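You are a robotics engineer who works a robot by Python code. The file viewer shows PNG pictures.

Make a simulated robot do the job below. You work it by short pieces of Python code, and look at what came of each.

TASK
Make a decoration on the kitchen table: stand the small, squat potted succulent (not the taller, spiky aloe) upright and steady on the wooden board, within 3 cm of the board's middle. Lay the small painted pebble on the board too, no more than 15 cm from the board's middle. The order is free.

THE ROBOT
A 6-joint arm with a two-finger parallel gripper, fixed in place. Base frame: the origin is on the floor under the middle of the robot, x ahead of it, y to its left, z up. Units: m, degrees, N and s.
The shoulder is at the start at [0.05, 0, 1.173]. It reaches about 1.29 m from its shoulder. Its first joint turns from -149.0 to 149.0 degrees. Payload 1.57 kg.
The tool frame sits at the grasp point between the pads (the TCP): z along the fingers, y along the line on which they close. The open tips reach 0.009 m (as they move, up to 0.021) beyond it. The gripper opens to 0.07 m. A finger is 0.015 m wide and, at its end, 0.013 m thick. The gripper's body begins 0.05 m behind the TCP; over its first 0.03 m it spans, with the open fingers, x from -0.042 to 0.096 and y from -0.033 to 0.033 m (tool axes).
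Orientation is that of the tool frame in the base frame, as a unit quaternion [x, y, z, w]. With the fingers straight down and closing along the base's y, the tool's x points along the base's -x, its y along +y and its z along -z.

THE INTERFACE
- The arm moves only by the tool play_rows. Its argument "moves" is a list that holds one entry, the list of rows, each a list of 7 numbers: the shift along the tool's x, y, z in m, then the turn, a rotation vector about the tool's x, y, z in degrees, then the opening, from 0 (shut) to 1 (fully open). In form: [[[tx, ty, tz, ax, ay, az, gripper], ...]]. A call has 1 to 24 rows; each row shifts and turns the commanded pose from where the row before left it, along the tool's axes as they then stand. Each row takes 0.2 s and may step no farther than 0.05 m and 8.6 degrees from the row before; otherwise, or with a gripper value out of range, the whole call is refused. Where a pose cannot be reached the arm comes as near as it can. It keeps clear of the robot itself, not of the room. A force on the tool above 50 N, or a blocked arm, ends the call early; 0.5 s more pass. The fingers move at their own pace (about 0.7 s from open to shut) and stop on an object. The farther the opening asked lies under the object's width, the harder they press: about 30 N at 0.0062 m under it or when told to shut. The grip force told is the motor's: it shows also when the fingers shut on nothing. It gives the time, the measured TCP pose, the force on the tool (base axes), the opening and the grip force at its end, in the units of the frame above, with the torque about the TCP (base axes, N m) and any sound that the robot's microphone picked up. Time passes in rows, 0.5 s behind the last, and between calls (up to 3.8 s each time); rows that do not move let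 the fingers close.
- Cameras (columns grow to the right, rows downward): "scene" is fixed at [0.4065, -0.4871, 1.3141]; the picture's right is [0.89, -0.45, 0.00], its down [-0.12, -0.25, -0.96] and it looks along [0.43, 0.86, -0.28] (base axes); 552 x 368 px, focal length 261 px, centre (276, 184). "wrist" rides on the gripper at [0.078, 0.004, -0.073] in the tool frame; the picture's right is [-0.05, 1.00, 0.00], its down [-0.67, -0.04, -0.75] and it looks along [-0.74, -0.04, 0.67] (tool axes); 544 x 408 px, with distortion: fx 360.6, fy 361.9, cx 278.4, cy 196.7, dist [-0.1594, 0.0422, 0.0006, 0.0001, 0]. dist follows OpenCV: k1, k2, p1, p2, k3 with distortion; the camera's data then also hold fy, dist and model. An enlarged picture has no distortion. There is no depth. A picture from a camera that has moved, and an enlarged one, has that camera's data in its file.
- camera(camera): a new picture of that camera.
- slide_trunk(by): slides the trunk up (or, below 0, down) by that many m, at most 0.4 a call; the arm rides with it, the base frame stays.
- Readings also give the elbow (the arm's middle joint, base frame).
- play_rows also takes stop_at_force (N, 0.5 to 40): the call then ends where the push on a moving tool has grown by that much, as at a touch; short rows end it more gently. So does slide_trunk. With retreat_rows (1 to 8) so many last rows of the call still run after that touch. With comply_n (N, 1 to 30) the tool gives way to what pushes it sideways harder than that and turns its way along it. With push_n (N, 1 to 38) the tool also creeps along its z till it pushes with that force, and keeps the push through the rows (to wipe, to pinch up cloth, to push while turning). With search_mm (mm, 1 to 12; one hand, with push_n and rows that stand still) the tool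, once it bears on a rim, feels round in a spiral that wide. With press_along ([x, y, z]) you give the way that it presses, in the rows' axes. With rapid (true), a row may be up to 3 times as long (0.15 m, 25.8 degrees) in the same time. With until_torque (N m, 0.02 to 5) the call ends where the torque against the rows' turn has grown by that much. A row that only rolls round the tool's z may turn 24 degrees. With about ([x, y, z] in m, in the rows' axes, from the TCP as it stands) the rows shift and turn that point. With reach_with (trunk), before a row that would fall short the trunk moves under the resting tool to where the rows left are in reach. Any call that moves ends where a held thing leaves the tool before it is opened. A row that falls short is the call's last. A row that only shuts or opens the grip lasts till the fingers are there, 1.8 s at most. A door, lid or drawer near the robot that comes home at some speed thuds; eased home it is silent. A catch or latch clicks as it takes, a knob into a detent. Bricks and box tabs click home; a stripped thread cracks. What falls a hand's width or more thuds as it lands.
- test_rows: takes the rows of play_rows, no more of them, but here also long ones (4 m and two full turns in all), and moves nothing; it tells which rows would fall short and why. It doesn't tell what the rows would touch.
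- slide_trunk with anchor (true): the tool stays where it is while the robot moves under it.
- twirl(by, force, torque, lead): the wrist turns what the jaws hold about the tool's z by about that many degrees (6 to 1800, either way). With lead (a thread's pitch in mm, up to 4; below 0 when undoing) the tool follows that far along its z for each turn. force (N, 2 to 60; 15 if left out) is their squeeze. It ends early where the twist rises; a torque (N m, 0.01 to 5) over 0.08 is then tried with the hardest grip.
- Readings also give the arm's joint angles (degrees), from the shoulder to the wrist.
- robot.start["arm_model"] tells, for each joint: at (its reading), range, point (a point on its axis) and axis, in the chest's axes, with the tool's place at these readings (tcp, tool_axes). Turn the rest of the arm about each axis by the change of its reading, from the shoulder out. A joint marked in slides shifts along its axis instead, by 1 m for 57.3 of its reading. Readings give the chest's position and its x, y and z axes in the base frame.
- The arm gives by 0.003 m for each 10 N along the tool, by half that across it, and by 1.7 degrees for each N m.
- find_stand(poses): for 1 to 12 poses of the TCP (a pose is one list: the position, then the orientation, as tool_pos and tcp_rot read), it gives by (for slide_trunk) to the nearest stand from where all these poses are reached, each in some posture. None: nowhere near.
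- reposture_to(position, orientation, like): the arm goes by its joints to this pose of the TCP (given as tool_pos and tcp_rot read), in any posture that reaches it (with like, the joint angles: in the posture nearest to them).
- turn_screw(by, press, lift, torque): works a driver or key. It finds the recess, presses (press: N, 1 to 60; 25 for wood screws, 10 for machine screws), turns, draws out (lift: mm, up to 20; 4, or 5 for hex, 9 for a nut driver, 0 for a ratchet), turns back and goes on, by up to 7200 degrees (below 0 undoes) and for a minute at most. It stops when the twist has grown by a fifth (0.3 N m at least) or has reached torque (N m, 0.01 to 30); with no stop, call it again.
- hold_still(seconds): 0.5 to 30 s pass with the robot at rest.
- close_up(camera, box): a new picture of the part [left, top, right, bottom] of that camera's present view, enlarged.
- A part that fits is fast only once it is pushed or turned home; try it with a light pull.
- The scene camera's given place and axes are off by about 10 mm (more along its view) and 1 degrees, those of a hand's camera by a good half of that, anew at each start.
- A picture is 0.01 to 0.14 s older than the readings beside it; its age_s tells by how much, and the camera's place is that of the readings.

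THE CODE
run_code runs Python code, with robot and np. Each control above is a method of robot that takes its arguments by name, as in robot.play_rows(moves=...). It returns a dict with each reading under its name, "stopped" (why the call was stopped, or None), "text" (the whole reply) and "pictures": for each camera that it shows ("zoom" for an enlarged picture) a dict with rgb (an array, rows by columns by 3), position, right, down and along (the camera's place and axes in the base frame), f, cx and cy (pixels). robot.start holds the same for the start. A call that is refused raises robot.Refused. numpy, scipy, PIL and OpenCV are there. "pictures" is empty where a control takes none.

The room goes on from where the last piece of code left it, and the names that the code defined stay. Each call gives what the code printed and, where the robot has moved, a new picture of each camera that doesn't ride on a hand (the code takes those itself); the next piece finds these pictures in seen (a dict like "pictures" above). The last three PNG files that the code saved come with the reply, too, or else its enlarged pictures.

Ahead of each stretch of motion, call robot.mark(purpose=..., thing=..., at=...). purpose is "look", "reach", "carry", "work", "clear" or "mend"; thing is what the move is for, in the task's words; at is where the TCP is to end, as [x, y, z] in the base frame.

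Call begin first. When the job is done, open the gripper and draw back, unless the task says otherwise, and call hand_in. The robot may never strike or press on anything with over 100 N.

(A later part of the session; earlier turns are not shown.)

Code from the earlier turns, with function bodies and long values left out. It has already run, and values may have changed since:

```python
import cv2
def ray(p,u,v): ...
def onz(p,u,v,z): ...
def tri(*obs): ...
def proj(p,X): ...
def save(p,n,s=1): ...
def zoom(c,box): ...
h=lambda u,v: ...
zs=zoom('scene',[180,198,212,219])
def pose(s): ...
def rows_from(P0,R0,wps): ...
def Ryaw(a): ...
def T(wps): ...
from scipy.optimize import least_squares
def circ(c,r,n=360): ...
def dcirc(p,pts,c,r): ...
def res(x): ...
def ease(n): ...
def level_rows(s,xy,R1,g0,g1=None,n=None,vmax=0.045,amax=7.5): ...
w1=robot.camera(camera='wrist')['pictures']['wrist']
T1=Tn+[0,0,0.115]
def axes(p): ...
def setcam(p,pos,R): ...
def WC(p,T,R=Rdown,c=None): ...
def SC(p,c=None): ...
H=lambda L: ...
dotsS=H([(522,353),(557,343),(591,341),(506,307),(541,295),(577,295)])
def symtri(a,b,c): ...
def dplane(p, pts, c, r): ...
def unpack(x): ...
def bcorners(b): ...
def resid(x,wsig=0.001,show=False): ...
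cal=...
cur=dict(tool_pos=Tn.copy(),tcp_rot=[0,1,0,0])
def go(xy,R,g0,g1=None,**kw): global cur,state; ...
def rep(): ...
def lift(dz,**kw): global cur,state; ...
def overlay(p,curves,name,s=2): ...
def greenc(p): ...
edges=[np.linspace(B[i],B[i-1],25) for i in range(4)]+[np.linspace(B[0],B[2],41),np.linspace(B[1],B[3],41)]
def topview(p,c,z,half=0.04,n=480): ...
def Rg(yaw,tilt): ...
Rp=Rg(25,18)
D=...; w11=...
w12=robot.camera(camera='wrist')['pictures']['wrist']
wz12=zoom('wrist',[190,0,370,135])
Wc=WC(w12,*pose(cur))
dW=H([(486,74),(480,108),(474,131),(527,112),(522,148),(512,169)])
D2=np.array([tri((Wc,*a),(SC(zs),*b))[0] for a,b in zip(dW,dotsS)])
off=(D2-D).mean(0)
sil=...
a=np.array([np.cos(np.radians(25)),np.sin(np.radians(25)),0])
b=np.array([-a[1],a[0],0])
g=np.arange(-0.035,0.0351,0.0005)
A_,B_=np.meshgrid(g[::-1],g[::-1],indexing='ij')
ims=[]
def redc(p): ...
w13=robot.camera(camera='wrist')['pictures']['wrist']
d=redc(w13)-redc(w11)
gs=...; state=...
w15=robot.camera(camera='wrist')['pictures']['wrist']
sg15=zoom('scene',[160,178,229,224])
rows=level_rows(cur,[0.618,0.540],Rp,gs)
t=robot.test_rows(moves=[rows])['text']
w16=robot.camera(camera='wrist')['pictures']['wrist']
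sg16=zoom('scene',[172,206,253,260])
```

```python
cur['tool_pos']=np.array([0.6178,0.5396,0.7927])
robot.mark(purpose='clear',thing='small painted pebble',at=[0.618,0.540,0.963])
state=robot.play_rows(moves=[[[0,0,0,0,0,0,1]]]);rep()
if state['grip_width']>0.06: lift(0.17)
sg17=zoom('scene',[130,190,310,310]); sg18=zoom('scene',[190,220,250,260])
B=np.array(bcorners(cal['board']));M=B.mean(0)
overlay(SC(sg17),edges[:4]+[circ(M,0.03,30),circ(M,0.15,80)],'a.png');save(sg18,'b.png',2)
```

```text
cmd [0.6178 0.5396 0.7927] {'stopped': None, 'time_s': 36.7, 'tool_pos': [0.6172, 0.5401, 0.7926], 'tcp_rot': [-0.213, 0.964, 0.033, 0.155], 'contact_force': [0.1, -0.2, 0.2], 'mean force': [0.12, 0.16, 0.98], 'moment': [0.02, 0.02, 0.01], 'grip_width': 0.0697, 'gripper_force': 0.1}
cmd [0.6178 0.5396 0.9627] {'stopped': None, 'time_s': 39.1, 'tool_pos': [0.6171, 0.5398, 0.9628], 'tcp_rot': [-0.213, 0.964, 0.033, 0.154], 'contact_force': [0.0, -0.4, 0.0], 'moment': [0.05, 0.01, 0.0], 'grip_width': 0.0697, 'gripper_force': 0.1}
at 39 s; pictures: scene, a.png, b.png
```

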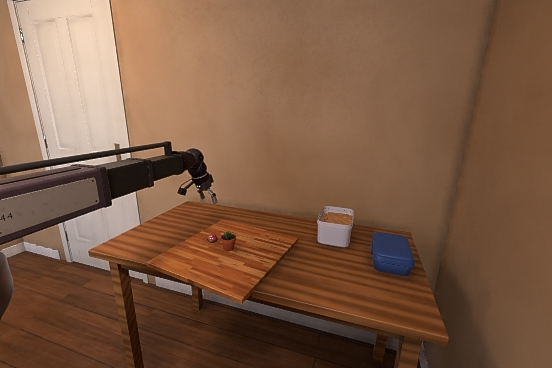

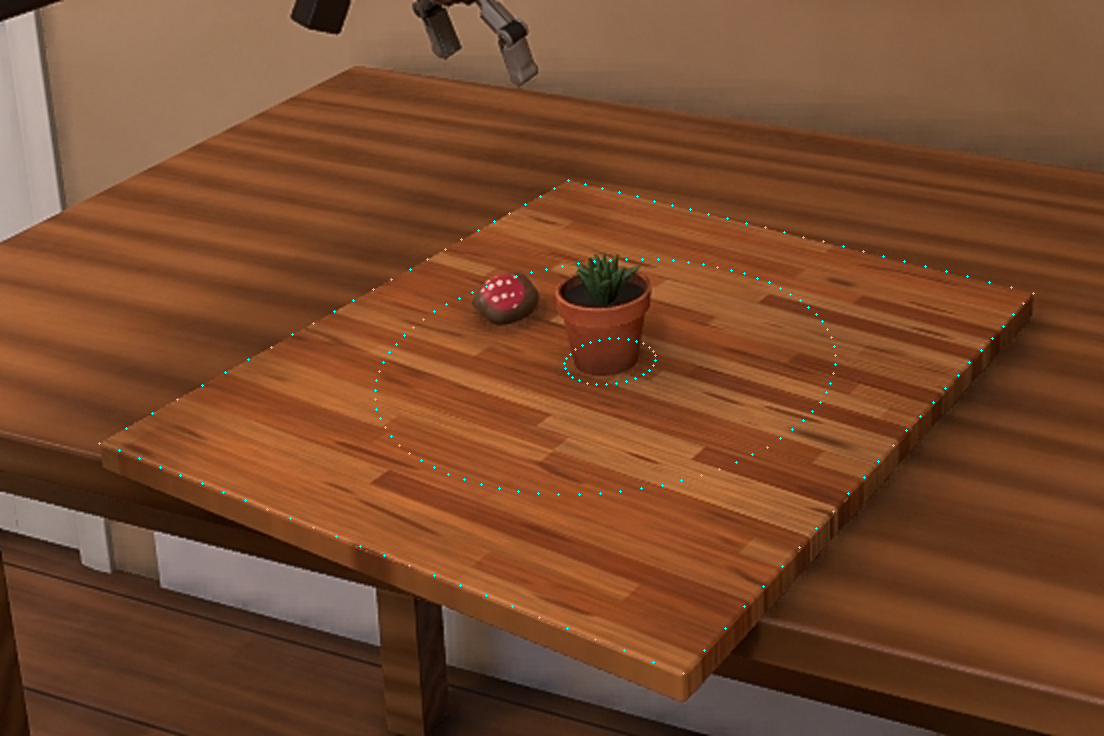

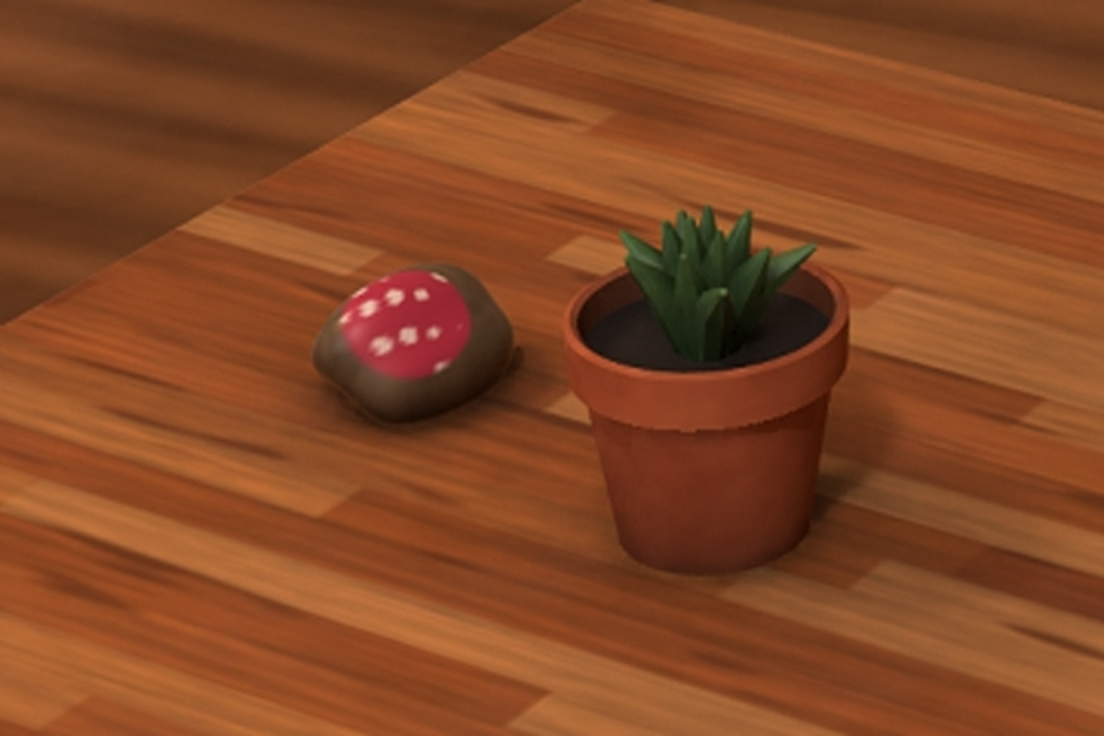

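```python
sg19=zoom('scene',[190,220,250,260]);save(sg19,'a.png',2)
print('drift px',greenc(sg19)-greenc(sg18),redc(sg19)-redc(sg18))
S=SC(sg19);pts=H([(622,547),(645,565),(700,575),(750,568),(790,549),(808,528)])
f=least_squares(lambda x:dplane(S,pts,[x[0],x[1],M[2]],0.0211),M[:2],x_scale=0.01)
print('pot off',np.linalg.norm(f.x-M[:2]),'pebble off',np.linalg.norm(onz(S,*H([(414,345)])[0],M[2]+0.012)[:2]-M[:2]))
```

```text
drift px [0.0296521  0.06790239] [ 0.07279052 -0.0090254 ]
pot off 0.004089778101394184 pebble off 0.10412176293961765
at 39 s; pictures: a.png
```

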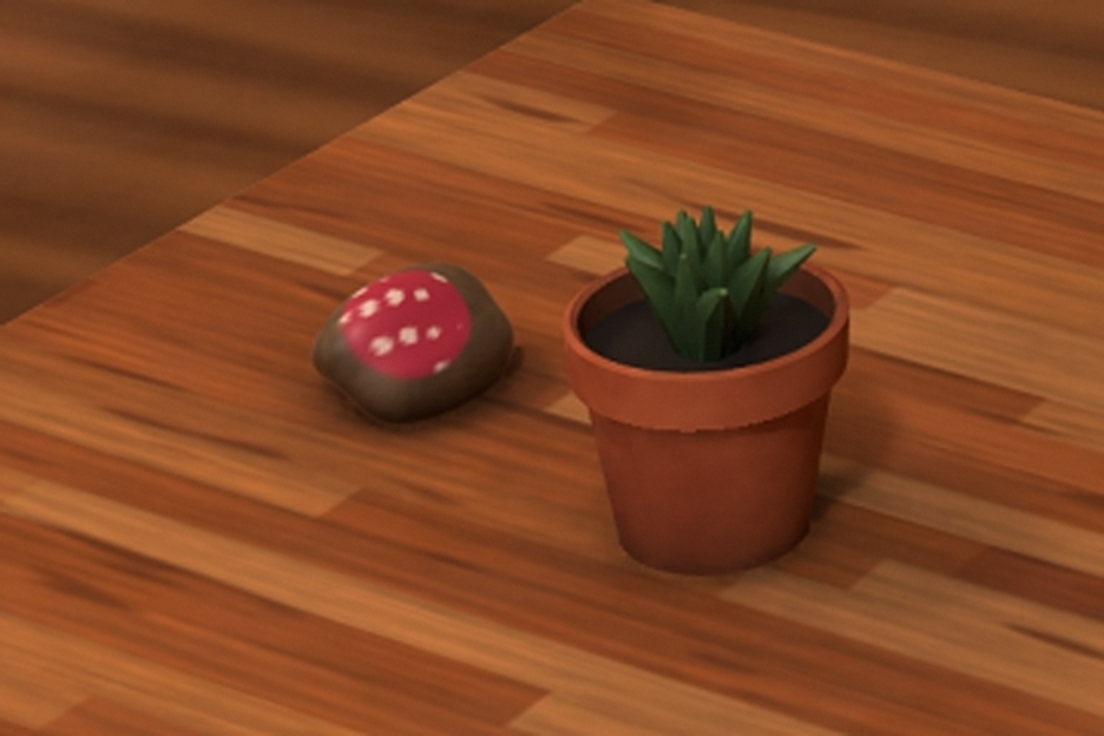

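Request:
hand_in()

```text
Handed in.
```

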